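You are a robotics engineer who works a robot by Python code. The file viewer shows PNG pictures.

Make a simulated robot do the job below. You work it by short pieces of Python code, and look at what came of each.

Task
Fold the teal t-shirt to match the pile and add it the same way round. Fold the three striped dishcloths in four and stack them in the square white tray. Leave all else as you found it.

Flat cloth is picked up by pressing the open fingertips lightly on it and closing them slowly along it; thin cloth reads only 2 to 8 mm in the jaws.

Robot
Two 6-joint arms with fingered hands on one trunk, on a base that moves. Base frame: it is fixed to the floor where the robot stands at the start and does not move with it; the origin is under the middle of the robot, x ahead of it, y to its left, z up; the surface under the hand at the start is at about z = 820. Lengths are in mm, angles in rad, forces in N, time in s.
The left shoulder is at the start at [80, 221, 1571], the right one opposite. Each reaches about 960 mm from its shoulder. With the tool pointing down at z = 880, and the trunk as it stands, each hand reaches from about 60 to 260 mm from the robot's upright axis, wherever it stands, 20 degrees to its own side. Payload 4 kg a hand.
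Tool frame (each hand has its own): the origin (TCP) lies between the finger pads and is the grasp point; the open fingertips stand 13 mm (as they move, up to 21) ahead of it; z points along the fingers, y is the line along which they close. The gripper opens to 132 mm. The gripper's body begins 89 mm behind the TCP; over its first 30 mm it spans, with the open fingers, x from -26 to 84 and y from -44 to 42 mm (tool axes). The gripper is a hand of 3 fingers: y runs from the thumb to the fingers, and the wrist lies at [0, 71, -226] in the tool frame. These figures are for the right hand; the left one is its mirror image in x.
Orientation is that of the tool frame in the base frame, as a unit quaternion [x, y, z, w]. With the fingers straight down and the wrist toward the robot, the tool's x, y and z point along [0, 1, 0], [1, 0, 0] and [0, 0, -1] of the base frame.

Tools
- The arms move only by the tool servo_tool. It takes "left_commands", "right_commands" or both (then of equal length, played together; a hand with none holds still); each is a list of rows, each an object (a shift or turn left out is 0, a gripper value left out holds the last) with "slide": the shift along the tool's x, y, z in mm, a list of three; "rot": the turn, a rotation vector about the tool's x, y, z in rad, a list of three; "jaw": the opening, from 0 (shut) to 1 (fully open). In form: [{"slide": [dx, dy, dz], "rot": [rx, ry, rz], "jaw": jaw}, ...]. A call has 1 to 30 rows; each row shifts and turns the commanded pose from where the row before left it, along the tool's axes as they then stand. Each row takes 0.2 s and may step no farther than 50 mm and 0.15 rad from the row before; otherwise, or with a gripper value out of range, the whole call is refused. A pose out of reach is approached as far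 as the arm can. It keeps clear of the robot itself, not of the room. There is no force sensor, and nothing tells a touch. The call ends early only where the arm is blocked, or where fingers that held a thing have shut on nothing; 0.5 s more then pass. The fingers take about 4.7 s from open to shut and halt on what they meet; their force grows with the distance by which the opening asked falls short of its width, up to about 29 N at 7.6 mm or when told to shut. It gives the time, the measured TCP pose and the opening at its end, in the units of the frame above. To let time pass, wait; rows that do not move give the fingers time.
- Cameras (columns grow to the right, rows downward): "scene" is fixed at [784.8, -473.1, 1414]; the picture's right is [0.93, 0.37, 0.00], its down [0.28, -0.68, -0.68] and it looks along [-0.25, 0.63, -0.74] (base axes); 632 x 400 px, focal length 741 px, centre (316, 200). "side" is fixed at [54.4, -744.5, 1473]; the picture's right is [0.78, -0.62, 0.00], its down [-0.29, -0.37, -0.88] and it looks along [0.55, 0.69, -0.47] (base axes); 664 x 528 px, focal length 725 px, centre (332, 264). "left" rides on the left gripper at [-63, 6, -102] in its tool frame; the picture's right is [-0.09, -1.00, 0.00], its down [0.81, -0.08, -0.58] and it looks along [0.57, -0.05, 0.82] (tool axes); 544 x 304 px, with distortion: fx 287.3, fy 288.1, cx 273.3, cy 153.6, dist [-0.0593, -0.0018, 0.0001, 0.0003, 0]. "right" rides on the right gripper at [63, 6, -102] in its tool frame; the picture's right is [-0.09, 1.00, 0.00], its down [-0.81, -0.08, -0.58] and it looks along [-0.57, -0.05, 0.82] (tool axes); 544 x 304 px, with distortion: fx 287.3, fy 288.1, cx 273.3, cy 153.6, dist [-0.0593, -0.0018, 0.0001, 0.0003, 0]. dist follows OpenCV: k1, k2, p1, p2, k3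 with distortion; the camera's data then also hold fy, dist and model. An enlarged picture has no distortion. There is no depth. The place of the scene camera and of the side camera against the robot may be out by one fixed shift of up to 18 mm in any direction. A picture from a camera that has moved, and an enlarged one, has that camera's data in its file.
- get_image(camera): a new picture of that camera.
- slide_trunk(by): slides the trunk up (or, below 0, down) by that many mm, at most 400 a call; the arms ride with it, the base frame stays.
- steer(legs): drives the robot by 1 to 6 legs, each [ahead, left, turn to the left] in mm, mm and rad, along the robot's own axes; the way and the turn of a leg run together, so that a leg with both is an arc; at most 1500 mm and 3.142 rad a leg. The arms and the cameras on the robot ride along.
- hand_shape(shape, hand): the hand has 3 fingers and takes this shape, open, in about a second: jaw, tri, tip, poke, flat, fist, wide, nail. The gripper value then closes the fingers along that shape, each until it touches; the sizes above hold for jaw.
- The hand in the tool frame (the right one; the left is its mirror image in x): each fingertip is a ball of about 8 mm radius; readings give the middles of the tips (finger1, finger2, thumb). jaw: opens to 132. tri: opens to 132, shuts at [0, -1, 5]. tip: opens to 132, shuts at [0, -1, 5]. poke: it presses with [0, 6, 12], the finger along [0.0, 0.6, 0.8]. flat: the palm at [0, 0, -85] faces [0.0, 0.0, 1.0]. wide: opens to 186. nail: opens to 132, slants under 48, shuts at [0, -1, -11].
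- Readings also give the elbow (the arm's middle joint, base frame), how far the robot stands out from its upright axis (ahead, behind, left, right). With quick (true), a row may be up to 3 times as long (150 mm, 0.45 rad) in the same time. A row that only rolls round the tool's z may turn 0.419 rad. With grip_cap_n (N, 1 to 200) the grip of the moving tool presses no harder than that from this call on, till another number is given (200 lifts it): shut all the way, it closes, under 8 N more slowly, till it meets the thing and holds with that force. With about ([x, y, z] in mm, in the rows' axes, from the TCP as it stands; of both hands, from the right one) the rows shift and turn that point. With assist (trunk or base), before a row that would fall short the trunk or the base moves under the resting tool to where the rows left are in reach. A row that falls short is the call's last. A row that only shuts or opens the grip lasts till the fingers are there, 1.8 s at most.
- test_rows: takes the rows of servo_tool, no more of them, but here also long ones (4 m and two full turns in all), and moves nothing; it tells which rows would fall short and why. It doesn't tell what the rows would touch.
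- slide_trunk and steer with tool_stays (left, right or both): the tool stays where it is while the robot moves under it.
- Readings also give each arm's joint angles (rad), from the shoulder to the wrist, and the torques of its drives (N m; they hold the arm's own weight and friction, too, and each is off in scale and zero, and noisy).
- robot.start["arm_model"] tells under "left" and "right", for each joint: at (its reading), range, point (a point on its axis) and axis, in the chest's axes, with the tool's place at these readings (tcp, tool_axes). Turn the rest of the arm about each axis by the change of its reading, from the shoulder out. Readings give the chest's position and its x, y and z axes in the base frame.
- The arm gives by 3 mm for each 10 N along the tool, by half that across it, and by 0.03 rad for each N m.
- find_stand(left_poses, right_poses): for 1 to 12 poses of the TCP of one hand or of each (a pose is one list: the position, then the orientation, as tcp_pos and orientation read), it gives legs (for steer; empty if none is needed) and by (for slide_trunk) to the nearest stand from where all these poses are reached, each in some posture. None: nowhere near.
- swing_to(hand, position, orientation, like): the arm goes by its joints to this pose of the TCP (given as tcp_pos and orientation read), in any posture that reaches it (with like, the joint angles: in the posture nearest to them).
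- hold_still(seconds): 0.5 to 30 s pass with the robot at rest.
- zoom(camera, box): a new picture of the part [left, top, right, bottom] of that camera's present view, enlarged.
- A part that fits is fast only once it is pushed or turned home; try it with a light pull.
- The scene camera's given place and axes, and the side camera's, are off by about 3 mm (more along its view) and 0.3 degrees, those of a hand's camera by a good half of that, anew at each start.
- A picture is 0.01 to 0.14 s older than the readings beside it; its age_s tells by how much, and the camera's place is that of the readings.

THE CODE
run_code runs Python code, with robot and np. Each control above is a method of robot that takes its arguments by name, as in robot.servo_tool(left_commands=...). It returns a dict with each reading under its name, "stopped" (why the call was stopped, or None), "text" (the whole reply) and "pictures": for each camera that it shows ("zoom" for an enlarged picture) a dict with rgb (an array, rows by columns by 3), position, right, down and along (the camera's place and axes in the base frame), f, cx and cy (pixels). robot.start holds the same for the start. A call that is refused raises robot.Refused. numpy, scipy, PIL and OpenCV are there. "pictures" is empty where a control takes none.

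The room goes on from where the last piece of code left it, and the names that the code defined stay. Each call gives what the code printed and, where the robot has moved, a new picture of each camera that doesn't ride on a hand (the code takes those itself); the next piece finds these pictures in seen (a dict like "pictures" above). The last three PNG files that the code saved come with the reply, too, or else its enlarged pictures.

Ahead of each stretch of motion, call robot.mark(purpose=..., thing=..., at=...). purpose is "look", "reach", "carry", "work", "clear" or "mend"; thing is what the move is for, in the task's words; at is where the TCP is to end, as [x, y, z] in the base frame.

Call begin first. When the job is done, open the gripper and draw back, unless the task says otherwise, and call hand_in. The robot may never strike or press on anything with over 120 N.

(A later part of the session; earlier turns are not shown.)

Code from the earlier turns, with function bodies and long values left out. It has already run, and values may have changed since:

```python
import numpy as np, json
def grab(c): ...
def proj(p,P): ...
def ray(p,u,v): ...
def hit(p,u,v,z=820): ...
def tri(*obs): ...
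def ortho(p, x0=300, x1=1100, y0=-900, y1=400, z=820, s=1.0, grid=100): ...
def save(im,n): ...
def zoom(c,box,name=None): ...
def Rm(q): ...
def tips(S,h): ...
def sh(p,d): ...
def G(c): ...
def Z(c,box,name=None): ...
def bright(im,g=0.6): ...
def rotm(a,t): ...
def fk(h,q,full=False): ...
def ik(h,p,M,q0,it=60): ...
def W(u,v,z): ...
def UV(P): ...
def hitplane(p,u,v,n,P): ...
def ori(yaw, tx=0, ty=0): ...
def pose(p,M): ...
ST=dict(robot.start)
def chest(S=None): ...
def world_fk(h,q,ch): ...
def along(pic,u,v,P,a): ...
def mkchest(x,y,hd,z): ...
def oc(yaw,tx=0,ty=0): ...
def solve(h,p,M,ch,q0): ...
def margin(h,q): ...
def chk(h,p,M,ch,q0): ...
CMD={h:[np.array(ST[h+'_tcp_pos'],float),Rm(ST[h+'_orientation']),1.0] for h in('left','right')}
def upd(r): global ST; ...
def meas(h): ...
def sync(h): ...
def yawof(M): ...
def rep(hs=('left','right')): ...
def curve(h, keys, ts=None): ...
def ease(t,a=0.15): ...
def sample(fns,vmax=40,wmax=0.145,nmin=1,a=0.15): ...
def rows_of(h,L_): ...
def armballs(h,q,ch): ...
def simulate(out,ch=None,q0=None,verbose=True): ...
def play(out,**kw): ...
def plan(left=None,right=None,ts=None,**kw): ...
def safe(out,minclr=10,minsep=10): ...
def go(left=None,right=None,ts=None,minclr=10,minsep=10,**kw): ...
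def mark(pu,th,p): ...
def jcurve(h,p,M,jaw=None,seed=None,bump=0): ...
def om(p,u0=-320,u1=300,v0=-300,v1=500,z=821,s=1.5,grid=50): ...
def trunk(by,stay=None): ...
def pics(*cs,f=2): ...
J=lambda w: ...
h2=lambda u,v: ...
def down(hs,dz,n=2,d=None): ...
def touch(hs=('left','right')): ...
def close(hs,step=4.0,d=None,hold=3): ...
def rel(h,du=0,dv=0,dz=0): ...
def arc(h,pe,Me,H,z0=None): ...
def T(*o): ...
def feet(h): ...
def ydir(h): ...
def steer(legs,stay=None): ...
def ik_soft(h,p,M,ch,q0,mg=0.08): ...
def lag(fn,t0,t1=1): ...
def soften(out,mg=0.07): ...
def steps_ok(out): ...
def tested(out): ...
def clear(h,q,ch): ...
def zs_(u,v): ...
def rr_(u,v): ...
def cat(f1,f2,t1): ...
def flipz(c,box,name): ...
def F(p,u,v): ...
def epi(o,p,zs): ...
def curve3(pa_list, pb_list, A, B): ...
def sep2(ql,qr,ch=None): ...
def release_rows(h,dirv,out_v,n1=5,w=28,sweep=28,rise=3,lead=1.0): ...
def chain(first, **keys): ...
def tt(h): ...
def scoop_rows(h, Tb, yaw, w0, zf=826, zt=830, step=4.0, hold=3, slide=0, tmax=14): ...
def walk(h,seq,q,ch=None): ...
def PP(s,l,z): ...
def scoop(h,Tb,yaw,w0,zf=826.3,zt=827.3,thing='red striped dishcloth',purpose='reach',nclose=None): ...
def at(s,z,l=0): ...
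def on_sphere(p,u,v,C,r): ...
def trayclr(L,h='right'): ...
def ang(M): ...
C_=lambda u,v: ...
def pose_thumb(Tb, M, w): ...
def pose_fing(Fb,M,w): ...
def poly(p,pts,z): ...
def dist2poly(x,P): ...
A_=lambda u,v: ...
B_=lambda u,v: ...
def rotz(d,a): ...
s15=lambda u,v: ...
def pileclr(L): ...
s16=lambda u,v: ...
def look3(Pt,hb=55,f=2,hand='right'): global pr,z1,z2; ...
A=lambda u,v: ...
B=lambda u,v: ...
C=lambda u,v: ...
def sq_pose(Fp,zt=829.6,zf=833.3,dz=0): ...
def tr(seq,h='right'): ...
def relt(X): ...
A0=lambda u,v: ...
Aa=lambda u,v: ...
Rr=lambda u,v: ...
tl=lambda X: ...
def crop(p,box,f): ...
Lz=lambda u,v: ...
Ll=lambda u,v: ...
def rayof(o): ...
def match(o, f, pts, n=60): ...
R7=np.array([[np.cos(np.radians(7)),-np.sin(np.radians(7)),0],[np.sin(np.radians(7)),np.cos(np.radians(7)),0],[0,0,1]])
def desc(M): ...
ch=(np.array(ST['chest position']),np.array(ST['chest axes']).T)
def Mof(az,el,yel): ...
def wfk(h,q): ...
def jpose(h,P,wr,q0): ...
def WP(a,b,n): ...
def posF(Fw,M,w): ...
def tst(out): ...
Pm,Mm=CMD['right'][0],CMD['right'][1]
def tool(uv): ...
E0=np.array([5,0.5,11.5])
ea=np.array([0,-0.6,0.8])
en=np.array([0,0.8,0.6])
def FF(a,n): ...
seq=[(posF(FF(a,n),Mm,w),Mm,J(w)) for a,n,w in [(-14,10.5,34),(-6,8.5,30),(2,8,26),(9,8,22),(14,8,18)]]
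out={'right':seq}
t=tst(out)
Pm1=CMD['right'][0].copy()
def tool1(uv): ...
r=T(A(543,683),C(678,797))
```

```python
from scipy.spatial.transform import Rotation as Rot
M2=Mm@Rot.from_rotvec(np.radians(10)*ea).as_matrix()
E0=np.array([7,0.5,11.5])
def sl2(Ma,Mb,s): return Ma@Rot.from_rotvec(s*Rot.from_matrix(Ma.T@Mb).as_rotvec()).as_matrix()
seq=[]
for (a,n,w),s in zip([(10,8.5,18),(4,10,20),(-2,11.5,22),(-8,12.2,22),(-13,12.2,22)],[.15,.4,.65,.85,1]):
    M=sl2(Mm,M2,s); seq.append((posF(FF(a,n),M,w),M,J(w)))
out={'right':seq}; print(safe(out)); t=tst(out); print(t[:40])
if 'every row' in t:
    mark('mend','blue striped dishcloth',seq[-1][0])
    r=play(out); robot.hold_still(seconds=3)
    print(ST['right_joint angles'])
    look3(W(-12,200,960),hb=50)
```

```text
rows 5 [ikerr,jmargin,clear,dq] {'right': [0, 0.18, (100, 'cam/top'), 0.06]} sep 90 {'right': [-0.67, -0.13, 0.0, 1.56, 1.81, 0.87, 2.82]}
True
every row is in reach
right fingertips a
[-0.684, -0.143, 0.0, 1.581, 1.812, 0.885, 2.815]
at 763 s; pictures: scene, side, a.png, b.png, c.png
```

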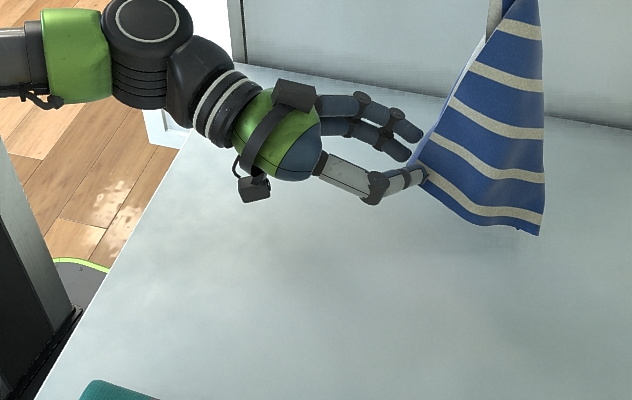

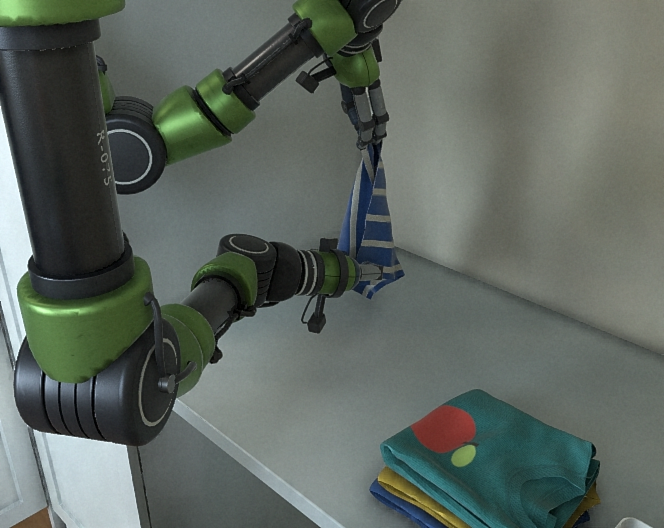

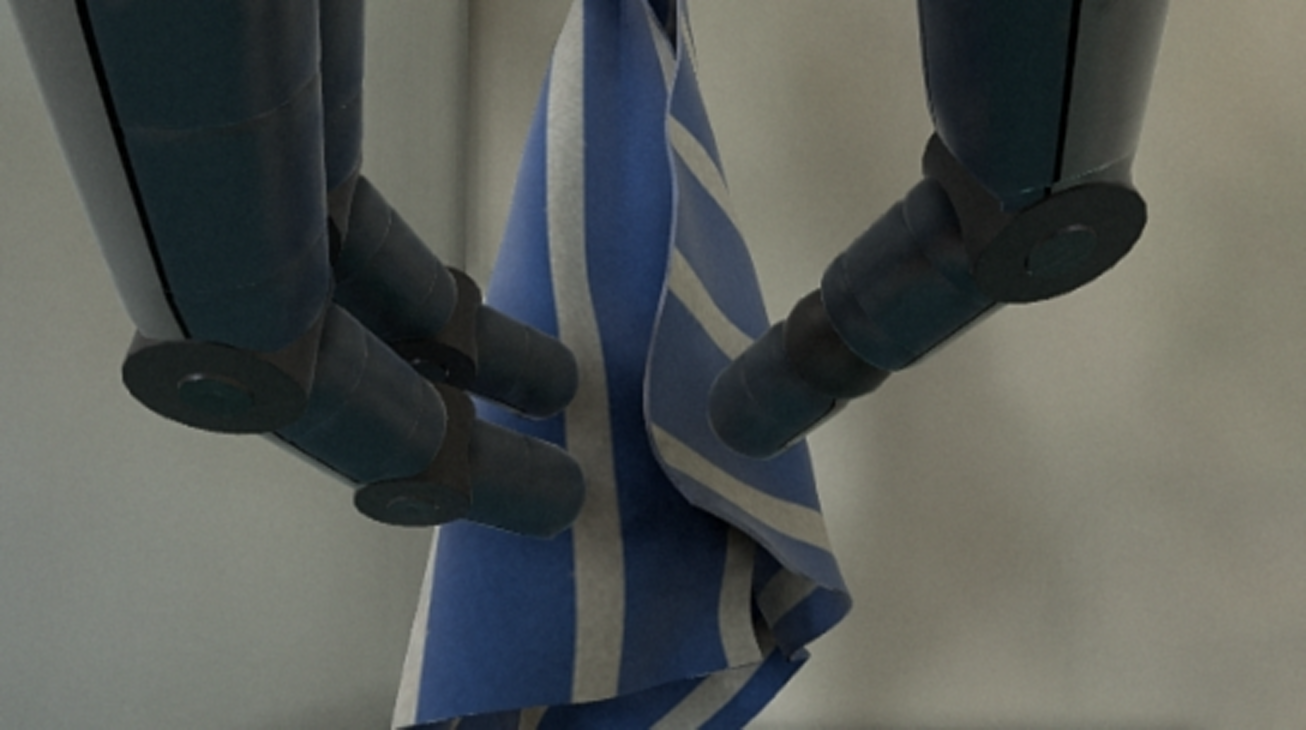

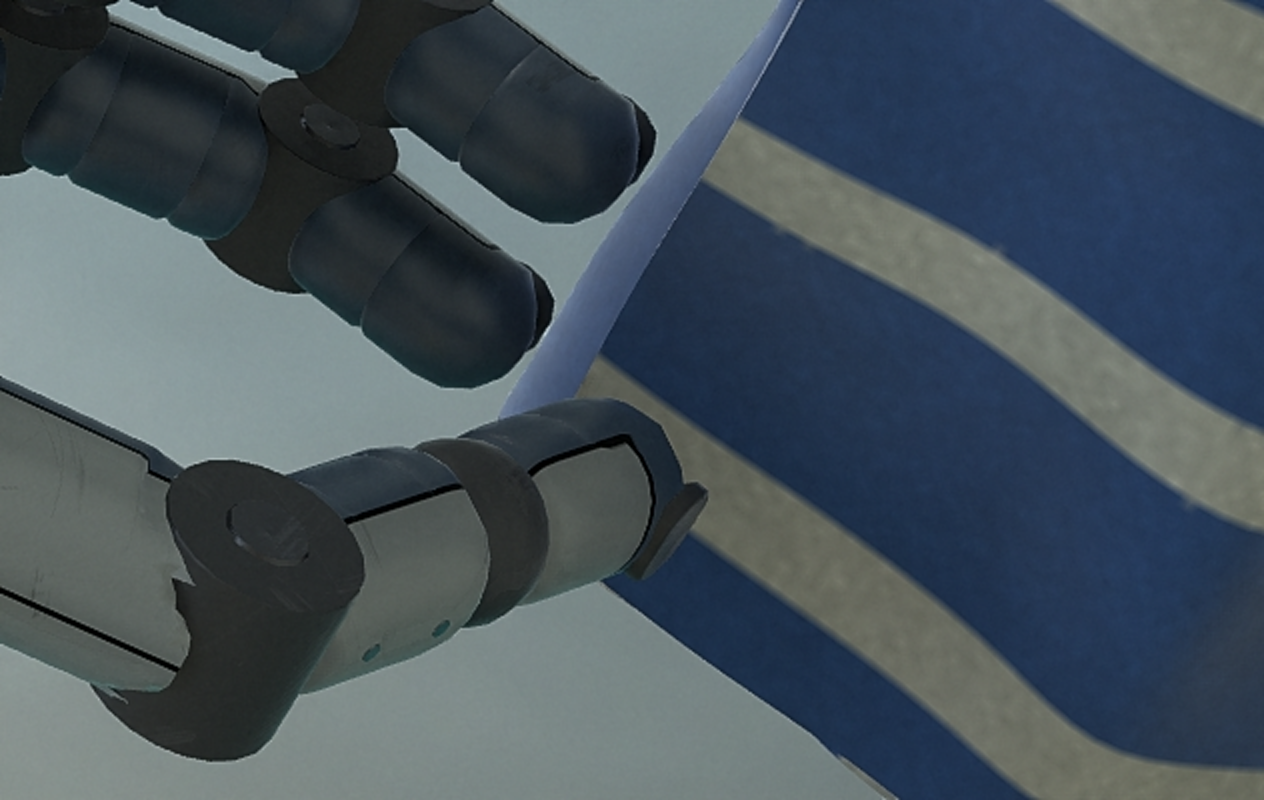

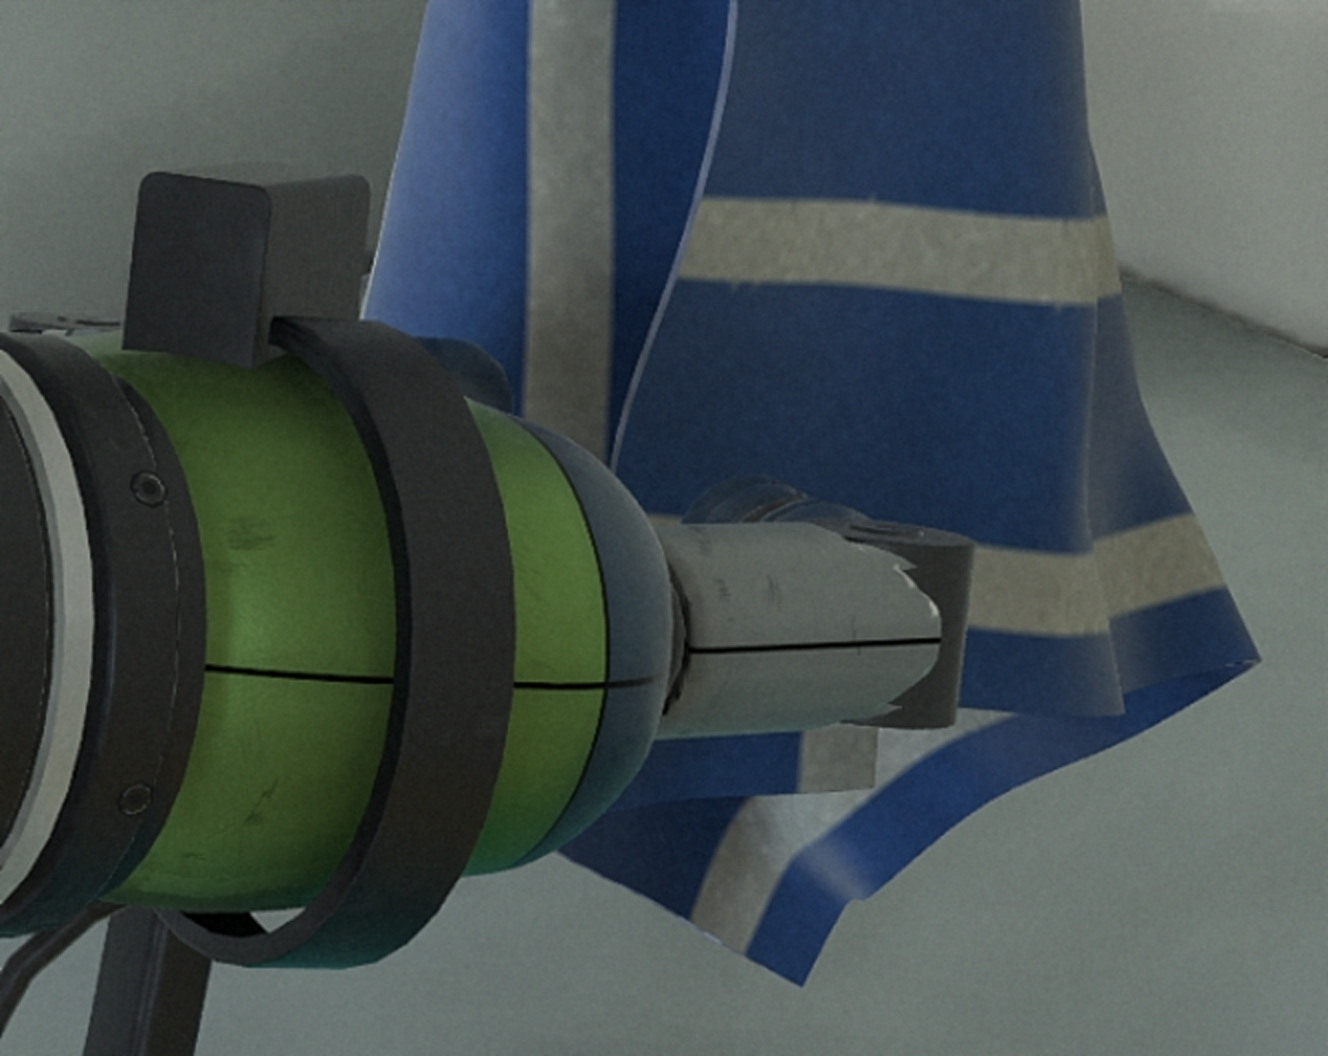

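```python
P2=CMD['right'][0].copy(); M2=CMD['right'][1].copy()
def tool2(uv): return M2.T@(W(*uv)-P2)
for n,o in [('b7hi',(A(648,421),B(598,352))),('b6lo',(A(667,290),B(702,178),C(676,279))),('b6hi',(A(673,243),B(737,116),C(699,198)))]:
    r=T(*o); print(n,r,tool2(r[0]))
for a in [(690,503),(725,522),(760,547),(800,575)]:
    m=match(A(*a),B,[(500,490),(603,580),(700,657),(810,735),(880,795),(980,890)]); print(a,m,tool2(m[1]))
for a in [(655,445),(666,470),(645,385),(652,345)]:
    m=match(A(*a),B,[(540,450),(580,392),(598,352),(650,262),(702,178)]); print('edge',a,m,tool2(m[1]))
for a in [(700,452),(760,486)]:
    m=match(A(*a),B,[(598,352),(700,430),(800,500),(900,570),(1000,660)]); print('b7hi line',a,m,tool2(m[1]))
print('W2',T(A(761,660),C(875,789)), T(A(728,668),C(799,792)))
for a in [(560,300),(566,400),(573,540)]:
    m=match(A(*a),C,[(520,700),(524,420),(528,200),(530,0)]); print('w b2 l',a,m,tool2(m[1]))
for a in [(592,300),(608,400),(623,540)]:
    m=match(A(*a),C,[(605,700),(608,420),(611,200),(613,0)]); print('w b2 r',a,m,tool2(m[1]))
print(ST['right_fingertips'])
```

```text
b7hi (array([-17.2, 202.1, 964.5]), [0.2, 0.2]) [-3.73  0.58 10.35]
b6lo (array([ -9.7, 200. , 992.5]), [0.8, 0.7, 1.3]) [-31.83  -5.09   5.5 ]
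b6hi (array([  -7.7,  198.4, 1002.9]), [0.8, 1.2, 1.4]) [-41.86  -7.64   2.74]
(690, 503) (0.0, array([-22. , 193.4, 948.8]), array([520.95, 508.31])) [13.91 -5.08  9.02]
(725, 522) (0.0, array([-13.3, 189.8, 945.1]), array([596.02, 573.9 ])) [ 15.05 -11.72  16.57]
(760, 547) (0.0, array([ -1.7, 186.3, 939.9]), array([696.71, 654.39])) [ 16.59 -19.38  27.19]
(800, 575) (0.0, array([ 14.6, 181.9, 932.9]), array([840.85, 761.44])) [ 18.38 -29.68  42.18]
edge (655, 445) (0.0, array([-18.2, 200.7, 959.9]), array([580.92, 389.97])) [ 1.1  -0.19 10.72]
edge (666, 470) (0.0, array([-20.6, 198. , 954.9]), array([548.14, 438.2 ])) [ 7.   -1.58  9.57]
edge (645, 385) (0.0, array([-14.5, 203.4, 972.2]), array([633.25, 290.98])) [-12.     0.49  10.23]
edge (652, 345) (0.0, array([-12.2, 202.3, 980.7]), array([663.22, 240.64])) [-20.45  -1.66   8.62]
b7hi line (700, 452) (0.0, array([ -2.6, 196.8, 959.3]), array([725.42, 447.8 ])) [-2.89 -9.92 22.89]
b7hi line (760, 486) (0.0, array([ 18.5, 189.7, 952.4]), array([915.25, 583.73])) [ -2.33 -24.6   40.99]
W2 (array([ 20. , 193.9, 915.4]), [1.1, 1.1]) (array([ 13.2, 199.9, 915.2]), [1.3, 1.3])
w b2 l (560, 300) (0.0, array([-11.4, 223.3, 994.1]), array([527.8 , 211.19])) [-36.75  16.93  11.78]
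w b2 l (566, 400) (0.0, array([-13.7, 221.4, 971.5]), array([524.41, 397.63])) [-14.71  16.72  17.61]
w b2 l (573, 540) (0.2, array([-15.3, 220. , 943.4]), array([521.15, 619.32])) [12.1  16.84 26.28]
w b2 r (592, 300) (0.0, array([  0.4, 221.2, 997. ]), array([611.37, 162.71])) [-43.02  10.25  20.03]
w b2 r (608, 400) (0.0, array([ -5.5, 215.7, 972. ]), array([608.46, 386.44])) [-16.94   8.23  22.4 ]
w b2 r (623, 540) (0.2, array([ -9.2, 212.1, 942.7]), array([605.76, 628.81])) [12.07  7.19 28.94]
[[12.2, 18.9, 5.9], [-11.5, 18.6, 5.8], [0.0, -20.0, 3.5]]
at 763 s; pictures: none, as the robot has not moved
```

```python
ea2=np.array([0,-0.64,0.768]); en2=np.array([0,0.768,0.64])
def FF2(a,n,x=-1): return P2+M2@(np.array([x,0,0])+a*ea2+n*en2)
seq=[(posF(FF2(a,n),M2,w),M2,J(w)) for a,n,w in [(-1,17.8,22),(6,17.5,22),(12,17,19),(18,16,16),(23,15,13)]]
out={'right':seq}; t=tst(out); print(t[:40])
mark('reach','blue striped dishcloth',seq[-1][0])
r=play(out)
print(ST['right_width'],ST['stopped'])
look3(W(-5,200,960),hb=50)
```

```text
every row is in reach
right fingertips a
13.0 None
at 765 s; pictures: scene, side, a.png, b.png, c.png
```

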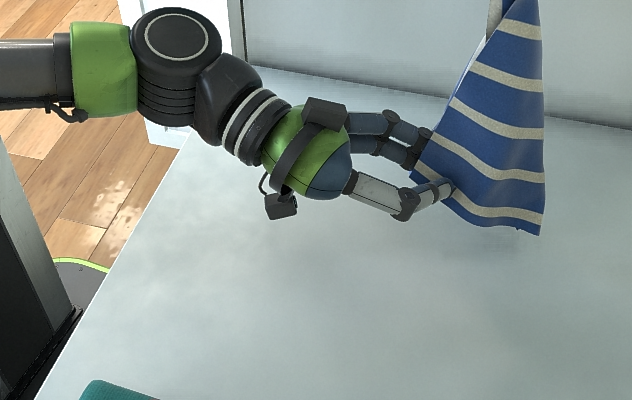

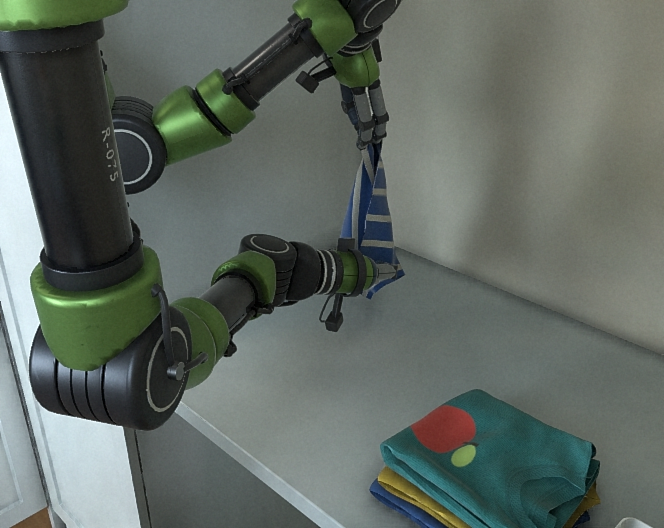

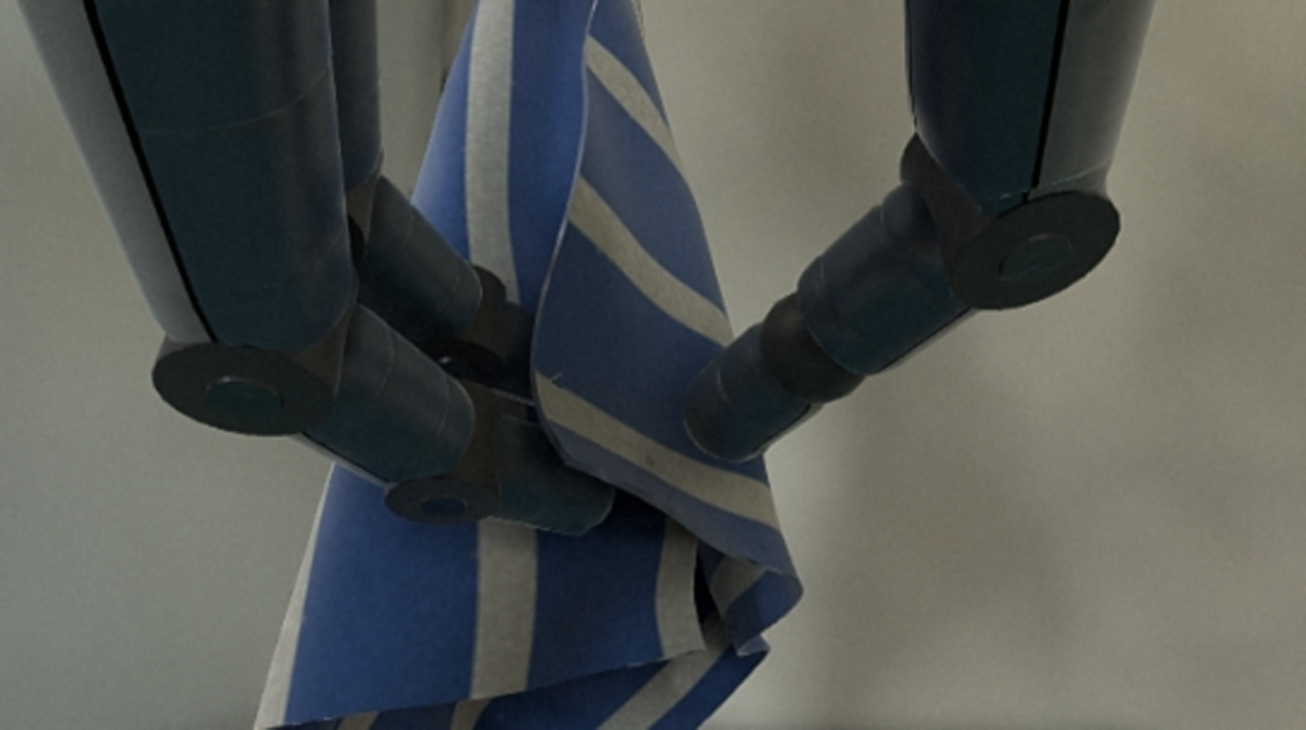

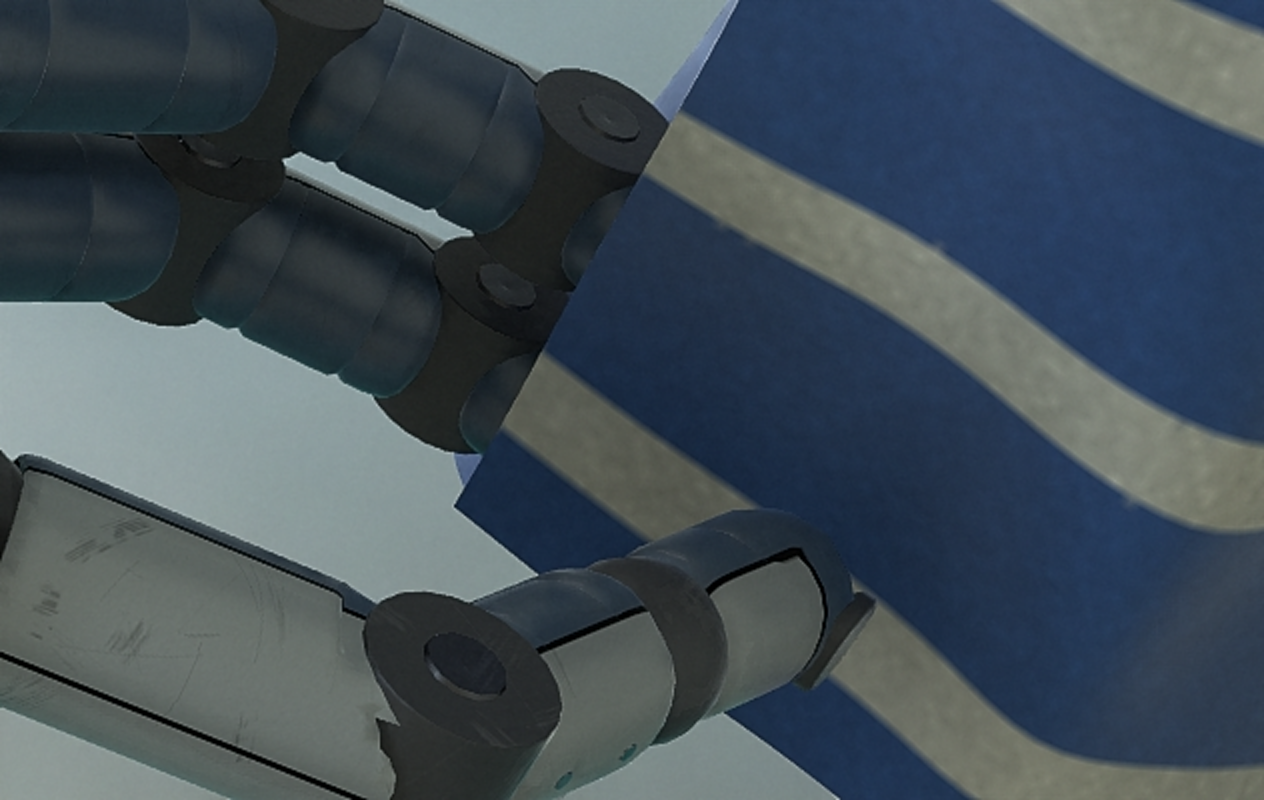

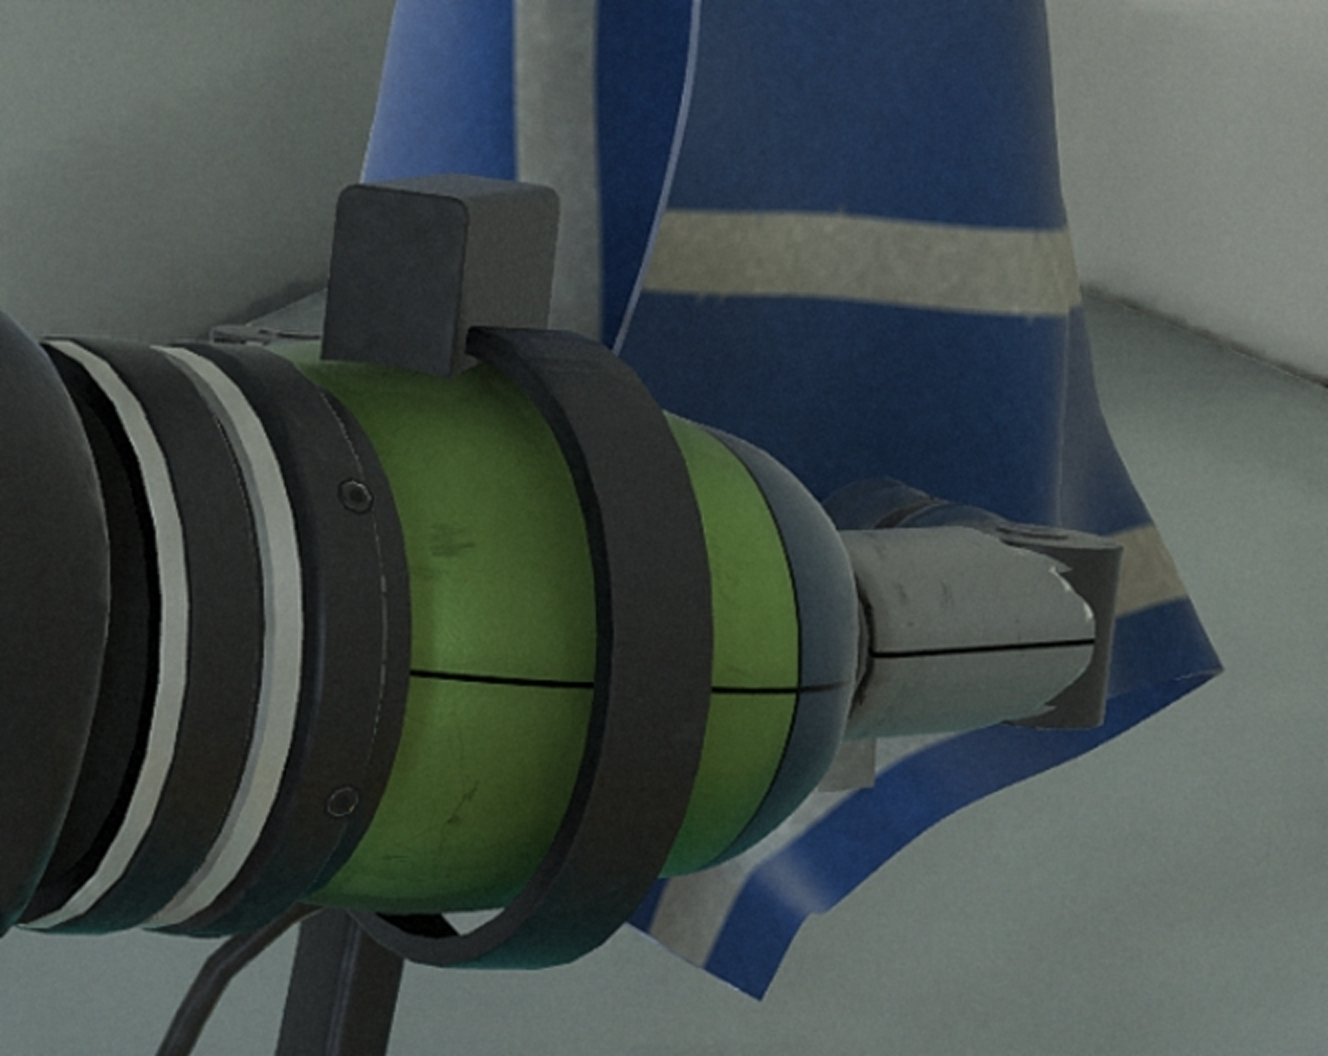

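```python
seq=[(posF(FF2(a,n,x),M2,w),M2,J(w)) for a,n,x,w in [(22,14.5,-2,9),(21,14,-3,5),(20.5,13.5,-3,1)]]
seq+= [(seq[-1][0],M2,0)]*3
mark('reach','blue striped dishcloth',seq[-1][0])
r=play({'right':seq})
print(ST['right_width'],ST['stopped'],ST['right_fingertips'])
look3(W(-5,200,960),hb=50)
```

```text
0.0 None [[12.1, 0.8, 4.1], [-11.9, -0.1, 3.2], [-0.3, -6.2, 2.2]]
at 768 s; pictures: scene, side, a.png, b.png, c.png
```

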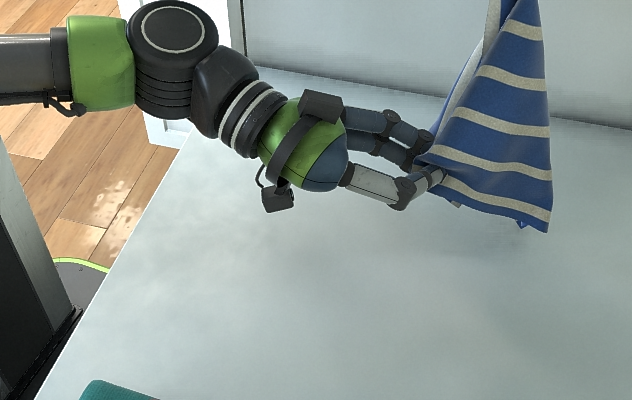

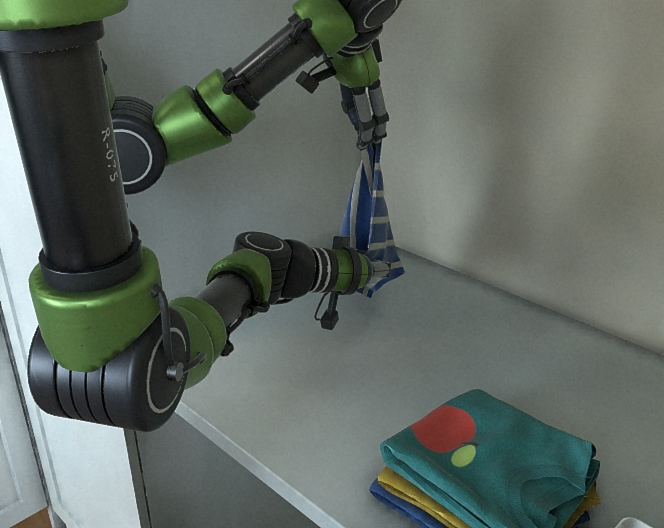

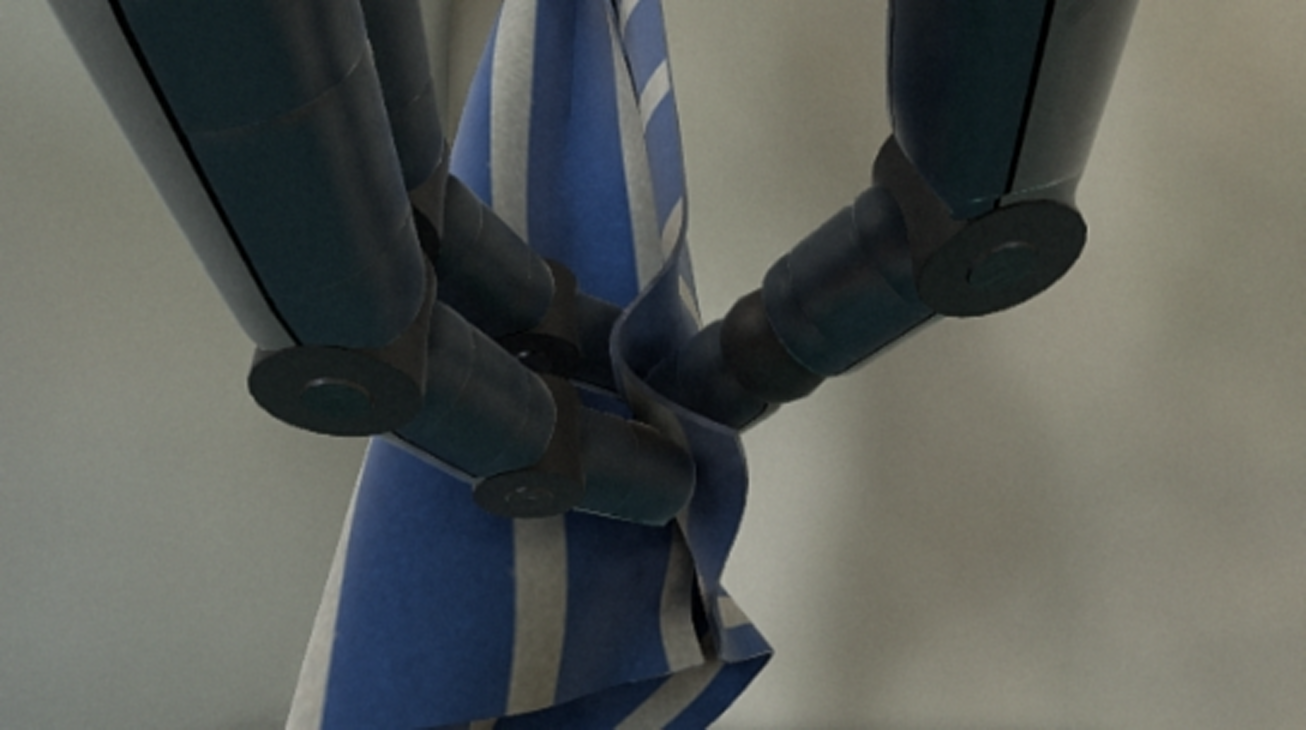

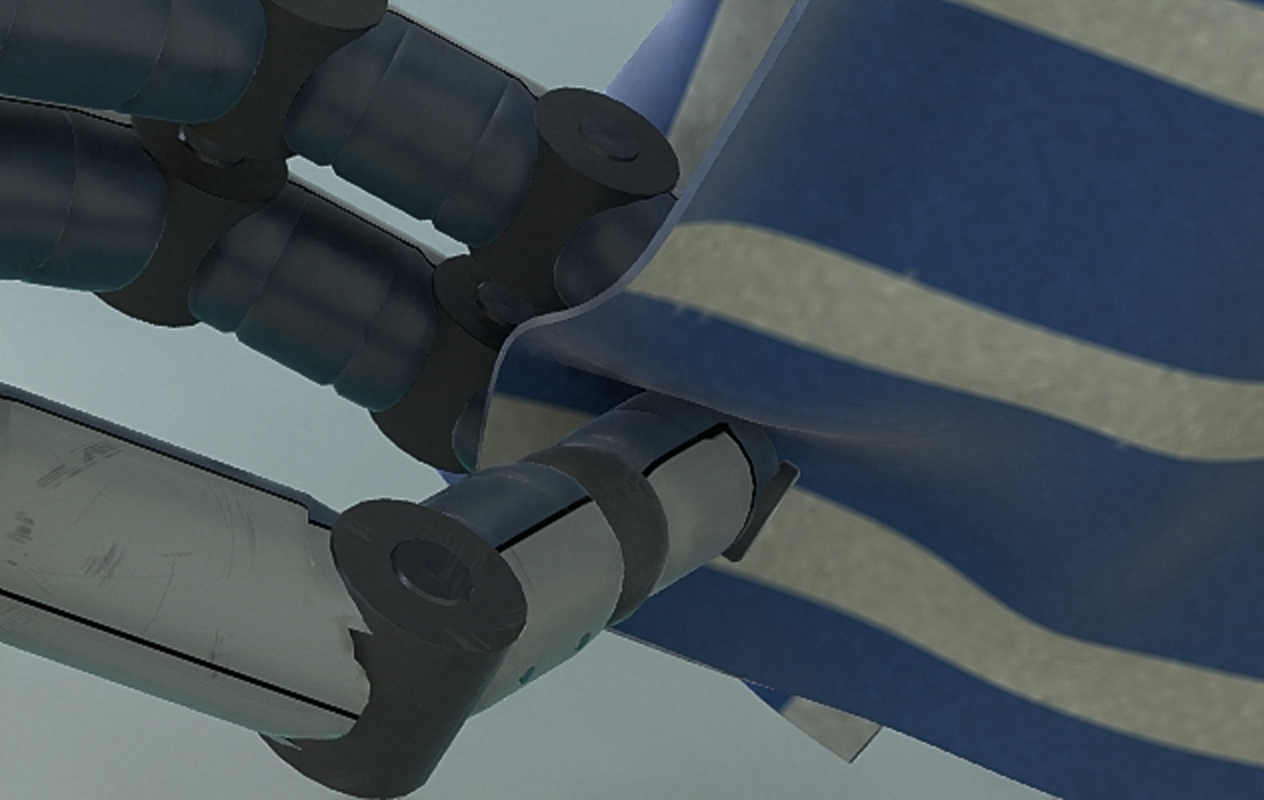

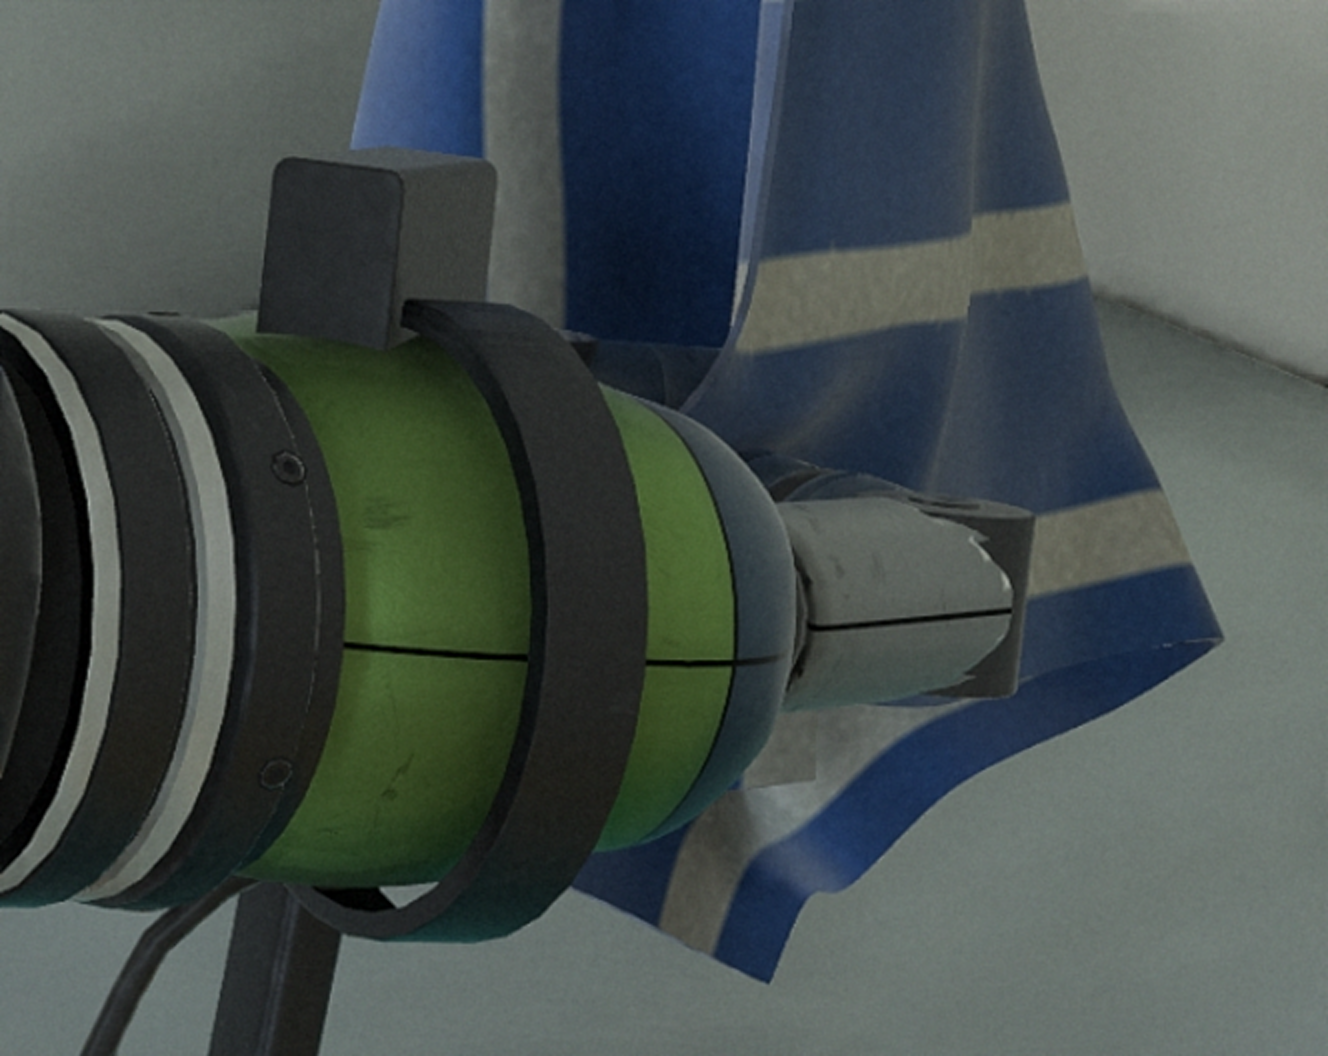

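```python
qr=np.array(ST['right_joint angles']); ql=np.array(ST['left_joint angles'])
qa=solve('right',CMD['right'][0],CMD['right'][1],ch,qr)[0]
PR=W(-195,72,1092); PL=W(-200,272,1096)
for yaw in (-156,-160):
  for tx in (0,8):
    print(yaw,tx,solve('right',PR,oc(yaw,tx,0),ch,np.array([0,0,0,2.0,0.2,-1.4,2.8])), solve('left',PL,oc(-176,tx,0),ch,np.array([-0.5,0.1,0,2.0,-0.5,-1.4,-2.57])))
print(qa, UV(CMD['right'][0]))
```

```text
-156 0 (array([-0.24, -0.17,  0.  ,  2.41,  0.19, -1.57,  2.9 ]), np.float64(0.004263326278643125)) (array([-0.63, -0.15,  0.  ,  2.41, -0.49, -1.72, -2.53]), np.float64(0.0013264379501065425))
-156 8 (array([-0.2 , -0.27,  0.  ,  2.46,  0.26, -1.39,  2.86]), np.float64(0.019947357155862332)) (array([-0.72, -0.22,  0.  ,  2.43, -0.63, -1.6 , -2.46]), np.float64(0.012827361367824834))
-160 0 (array([-0.25, -0.17,  0.  ,  2.42,  0.14, -1.56,  2.97]), np.float64(0.0059580693252271315)) (array([-0.63, -0.15,  0.  ,  2.41, -0.49, -1.72, -2.53]), np.float64(0.0013264379501065425))
-160 8 (array([-0.23, -0.28,  0.  ,  2.47,  0.19, -1.37,  2.94]), np.float64(0.0314021549746949)) (array([-0.72, -0.22,  0.  ,  2.43, -0.63, -1.6 , -2.46]), np.float64(0.012827361367824834))
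[-0.63 -0.08  0.    1.5   1.8   0.83  2.82] [ -5.  194.3 960.8]
at 768 s; pictures: none, as the robot has not moved
```

```python
from scipy.interpolate import PchipInterpolator as PI
MLe=oc(-176,3,0); MRe=oc(-157,3,0)
qe=solve('right',PR,MRe,ch,np.array([0,0,0,2.0,0.2,-1.4,2.8]))[0]; print(qe)
L0,ML0=CMD['left'][0].copy(),CMD['left'][1].copy(); R0=CMD['right'][0].copy()
d0=UV(R0)-UV(L0); d1=UV(PR)-UV(PL); print(d0,np.linalg.norm(d0),d1)
S=[0,0.2,0.36,0.6,0.8,1]
q5=PI(S,[qa[4],1.78,1.7,1.05,0.5,qe[4]]); q6=PI(S,[qa[5],0.3,-0.3,-0.95,-1.3,qe[5]]); q7=PI(S,[qa[6],2.7,2.6,2.65,2.8,qe[6]])
N=26; sl_=[];sr_=[];q=qa
for i in range(1,N+1):
    s=i/N; s=0.55*s+0.45*(3*s*s-2*s**3)
    Lp=L0*(1-s)+PL*s
    ML=sl2(ML0,MLe,s)
    e0=d0/np.linalg.norm(d0); e1=d1/np.linalg.norm(d1); an=np.arccos(e0@e1)
    e=(np.sin((1-s)*an)*e0+np.sin(s*an)*e1)/np.sin(an)
    rad=np.linalg.norm(d0)*(1-s)+np.linalg.norm(d1)*s+6*np.sin(np.pi*s)
    P=Lp+R7@e*rad
    q,M=jpose('right',P,[q5(s),q6(s),q7(s)],q)
    if i==N: M=MRe
    sl_.append((Lp,ML,0)); sr_.append((P,M,0))
    toL=M.T@(Lp-P)/rad
    if i%2==0 or abs(q[5])<0.3: print(i,UV(P),q,'toL',toL)
out={'left':sl_,'right':sr_}
print(safe(out)); print(steps_ok(out) if False else '')
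print([np.round(max(np.linalg.norm(r_['rot']) for r_ in rows_of(h,out[h])),3) for h in out])
print(tst(out))
```

```text
[-0.23 -0.21  0.    2.43  0.2  -1.5   2.91]
[ -45.   -35.7 -171.2] 180.57942850723614 [   5. -200.   -4.]
2 [-16.4 184.  959.9] [-0.58 -0.13  0.    1.54  1.8   0.72  2.79] toL [-0.99  0.09 -0.04]
4 [-30.5 170.9 959.9] [-0.5  -0.19  0.    1.6   1.79  0.56  2.75] toL [-0.99  0.13  0.01]
6 [-46.5 155.6 961.8] [-0.39 -0.25  0.    1.64  1.78  0.34  2.71] toL [-0.98  0.15  0.1 ]
7 [-55.1 147.5 963.8] [-0.31 -0.27  0.    1.66  1.77  0.2   2.68] toL [-0.98  0.15  0.15]
8 [-63.8 139.1 966.4] [-0.23 -0.29  0.    1.67  1.76  0.04  2.64] toL [-0.97  0.13  0.2 ]
9 [-72.7 130.8 969.9] [-0.13 -0.3   0.    1.67  1.73 -0.14  2.61] toL [-0.96  0.1   0.27]
10 [-81.7 122.5 974.1] [-0.04 -0.3   0.    1.68  1.7  -0.3   2.6 ] toL [-0.94  0.07  0.33]
12 [-99.5 107.  985.2] [ 0.09 -0.29  0.    1.74  1.52 -0.58  2.61] toL [-0.93 -0.06  0.37]
14 [-116.9   93.5  999.2] [ 0.15 -0.28  0.    1.88  1.21 -0.83  2.63] toL [-0.93 -0.26  0.26]
16 [-133.5   82.9 1015.4] [ 0.12 -0.25  0.    2.03  0.94 -1.03  2.67] toL [-0.91 -0.39  0.13]
18 [-149.    75.7 1032.8] [ 0.03 -0.23  0.    2.17  0.67 -1.2   2.74] toL [-0.9  -0.44  0.01]
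20 [-163.2   71.6 1050.2] [-0.06 -0.21  0.    2.26  0.48 -1.32  2.81] toL [-0.9  -0.43 -0.04]
22 [-175.9   70.1 1066.5] [-0.13 -0.21  0.    2.33  0.34 -1.4   2.85] toL [-0.91 -0.41 -0.05]
24 [-186.6   70.6 1080.7] [-0.19 -0.21  0.    2.39  0.25 -1.46  2.88] toL [-0.92 -0.39 -0.03]
26 [-195.   72. 1092.] [-0.23 -0.21  0.    2.43  0.2  -1.5   2.91] toL [-0.93 -0.37 -0.  ]
rows 26 [ikerr,jmargin,clear,dq] {'left': [0, 0.05, (44, 'elbow/left'), 0.43], 'right': [0, 0.09, (56, 'cam/top'), 0.18]} sep 110 {'left': [-0.66, -0.18, 0.0, 2.42, -0.54, -1.68, -2.51], 'right': [-0.23, -0.21, 0.0, 2.44, 0.2, -1.5, 2.91]}
True

[np.float64(0.043), np.float64(0.183)]
every row is in reach
left fingertips at the last pose, as now bent (base frame): [[509.0, -43.0, 1015.0], [517.0, -64.0, 1023.0], [515.0, -51.0, 1023.0]]
right fingertips at the last pose, as now bent (base frame): [[520.0, -163.0, 1089.0], [509.0, -142.0, 1090.0], [521.0, -148.0, 1092.0]]
at 769 s; pictures: scene, side
```

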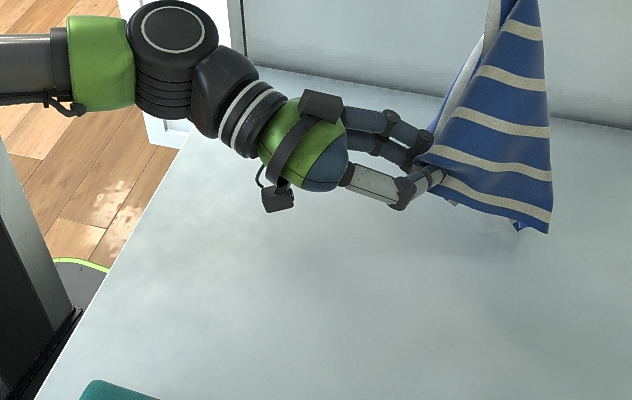

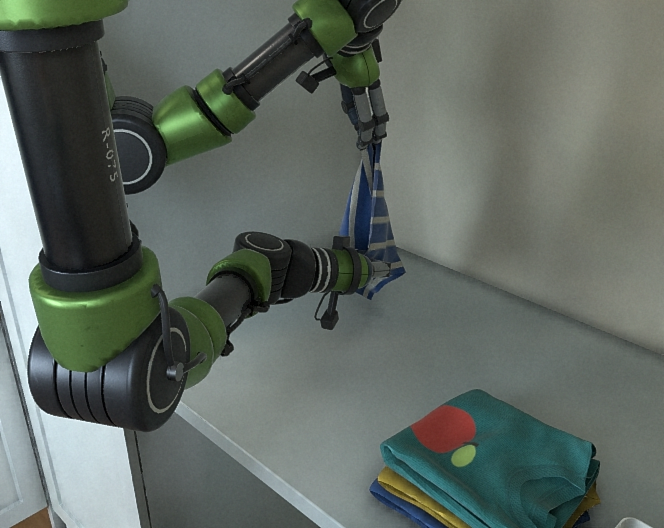

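```python
print(UV(np.array(ST['left_tcp_pos'])),desc(Rot.from_quat(ST['left_orientation']).as_matrix()),ST['left_joint angles'])
print(UV(CMD['left'][0]),desc(CMD['left'][1]))
print(robot.test_rows(left_commands=rows_of('left',out['left']))['text'])
print(PL, UV(out['left'][0][0]),UV(out['left'][-1][0]))
q=np.array(ST['left_joint angles'])
for p_,M_,j_ in out['left'][:26]:
    q2,e=solve('left',p_,M_,ch,q); print(np.round(np.abs(q2-q).max(),2),end=' '); q=q2
```

```text
[  20.5  219.3 1149.2] x az-21 el14 y az-110 el-3 z az-8 el-76 [-0.499, 0.463, 0.0, 1.749, -0.899, -2.012, -1.7]
[  40.  230. 1132.] x az-35 el-15 y az-128 el-10 z az109 el-72
left hand would fall short: row 18, 19, 20, 21, 22, 23, 24, 25, 26 (row 18: the arm would meet the other arm; short by 9.0 mm and 0.035 rad; the last pose is in reach with the trunk moved by -100.0 mm; with assist the robot looks for a place from which the rows are in reach)
left fingertips at the last pose, as now bent (base frame): [[509.0, -43.0, 1015.0], [517.0, -64.0, 1023.0], [515.0, -51.0, 1023.0]]
[ 487.34   45.1  1096.  ] [  34.5  231.  1131.2] [-200.  272. 1096.]
0.44 0.05 0.05 0.05 0.06 0.06 0.06 0.06 0.06 0.06 0.06 0.05 0.05 0.05 0.05 0.05 0.04 0.04 0.04 0.04 0.03 0.03 0.03 0.03 0.02 0.02
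at 769 s; pictures: scene, side
```

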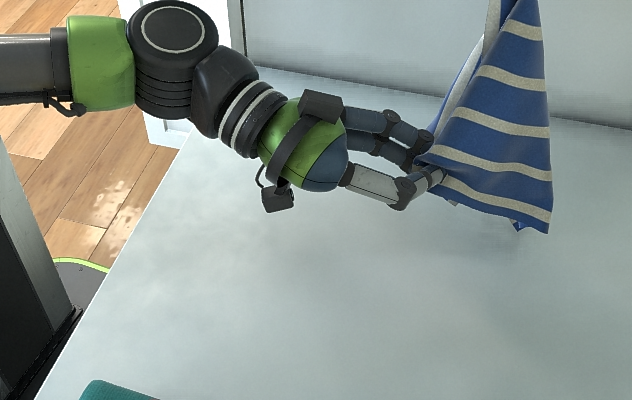

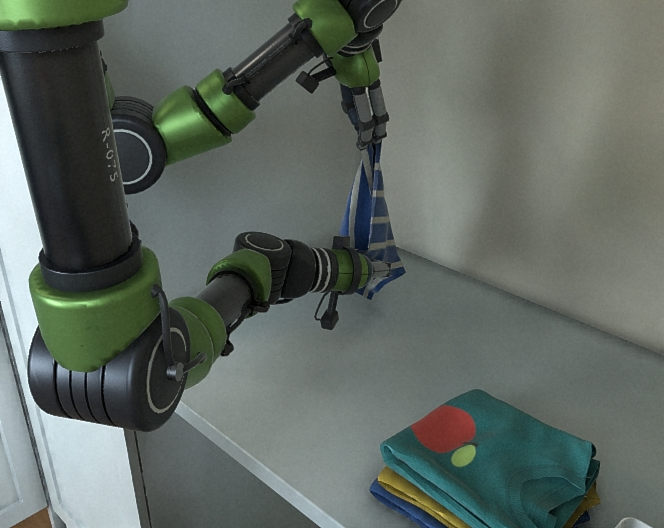

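```python
sync('left'); print(UV(CMD['left'][0]),desc(CMD['left'][1]),CMD['left'][2])
CMD['left'][2]=0
L0,ML0=CMD['left'][0].copy(),CMD['left'][1].copy(); R0=CMD['right'][0].copy()
d0=UV(R0)-UV(L0); d1=UV(PR)-UV(PL); print(d0,np.linalg.norm(d0),d1)
def spread(N):
    ss=np.linspace(0,1,201); Ls_=[];Rs_=[];q=qa;Q=[]
    for s in ss:
        Lp=L0*(1-s)+PL*s-np.array([0,0,14*np.sin(np.pi*s)])
        ML=sl2(ML0,MLe,s)@Rot.from_rotvec([np.radians(0),0,0]).as_matrix()
        e0=d0/np.linalg.norm(d0); e1=d1/np.linalg.norm(d1); an=np.arccos(e0@e1)
        e=(np.sin((1-s)*an)*e0+np.sin(s*an)*e1)/np.sin(an)
        rad=np.linalg.norm(d0)*(1-s)+np.linalg.norm(d1)*s-4*np.sin(np.pi*s)
        P=Lp+R7@e*rad
        q,M=jpose('right',P,[q5(s),q6(s),q7(s)],q); Q.append(q)
        Ls_.append((Lp,ML,0)); Rs_.append((P,M,0))
    cost=[0]
    for i in range(1,len(ss)):
        cost.append(cost[-1]+max(np.linalg.norm(Rot.from_matrix(Rs_[i-1][1].T@Rs_[i][1]).as_rotvec())/0.12,np.linalg.norm(Ls_[i][0]-Ls_[i-1][0])/16,np.abs(Q[i]-Q[i-1]).max()/0.16))
    cost=np.array(cost)/cost[-1]
    t_=np.arange(1,N+1)/N; t_=0.65*t_+0.35*(3*t_**2-2*t_**3)
    idx=[int(np.argmin(np.abs(cost-x))) for x in t_]
    return {'left':[Ls_[i] for i in idx],'right':[Rs_[i] for i in idx]},[Q[i] for i in idx]
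out,Q=spread(28)
print(np.round([q[5] for q in Q],2))
print(safe(out))
print([np.round(max(np.linalg.norm(r_['rot']) for r_ in rows_of(h,out[h])),3) for h in out], min(UV(p[0])[2] for p in out['right']))
q=np.array(ST['left_joint angles'])
for p_,M_,j_ in out['left'][:10]:
    q,e=solve('left',p_,M_,ch,q); print(round(q[5],3),end=' ')
print(tst(out))
```

```text
[  20.5  219.3 1149.2] x az-21 el14 y az-110 el-3 z az-8 el-76 0
[ -25.5  -25.  -188.4] 191.75455666033085 [   5. -200.   -4.]
[ 0.76  0.67  0.57  0.47  0.35  0.23  0.12 -0.02 -0.14 -0.28 -0.42 -0.53 -0.63 -0.71 -0.78 -0.84 -0.91 -0.97 -1.03 -1.1  -1.15 -1.22 -1.28 -1.34
 -1.4  -1.44 -1.48 -1.5 ]
rows 28 [ikerr,jmargin,clear,dq] {'left': [0, 0.02, (40, 'elbow/left'), 0.04], 'right': [0, 0.09, (53, 'cam/top'), 0.15]} sep 114 {'left': [-0.66, -0.18, 0.0, 2.42, -0.54, -1.68, -2.51], 'right': [-0.23, -0.21, 0.0, 2.44, 0.2, -1.5, 2.91]}
True
[np.float64(0.058), np.float64(0.115)] 956.4
-1.99 -1.976 -1.959 -1.945 -1.928 -1.914 -1.902 -1.888 -1.876 -1.86 every row is in reach
left fingertips at the last pose, as now bent (base frame): [[483.0, 56.0, 1090.0], [487.0, 32.0, 1089.0], [489.0, 45.0, 1093.0]]
right fingertips at the last pose, as now bent (base frame): [[520.0, -163.0, 1089.0], [509.0, -142.0, 1090.0], [521.0, -149.0, 1092.0]]
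at 769 s; pictures: scene, side
```

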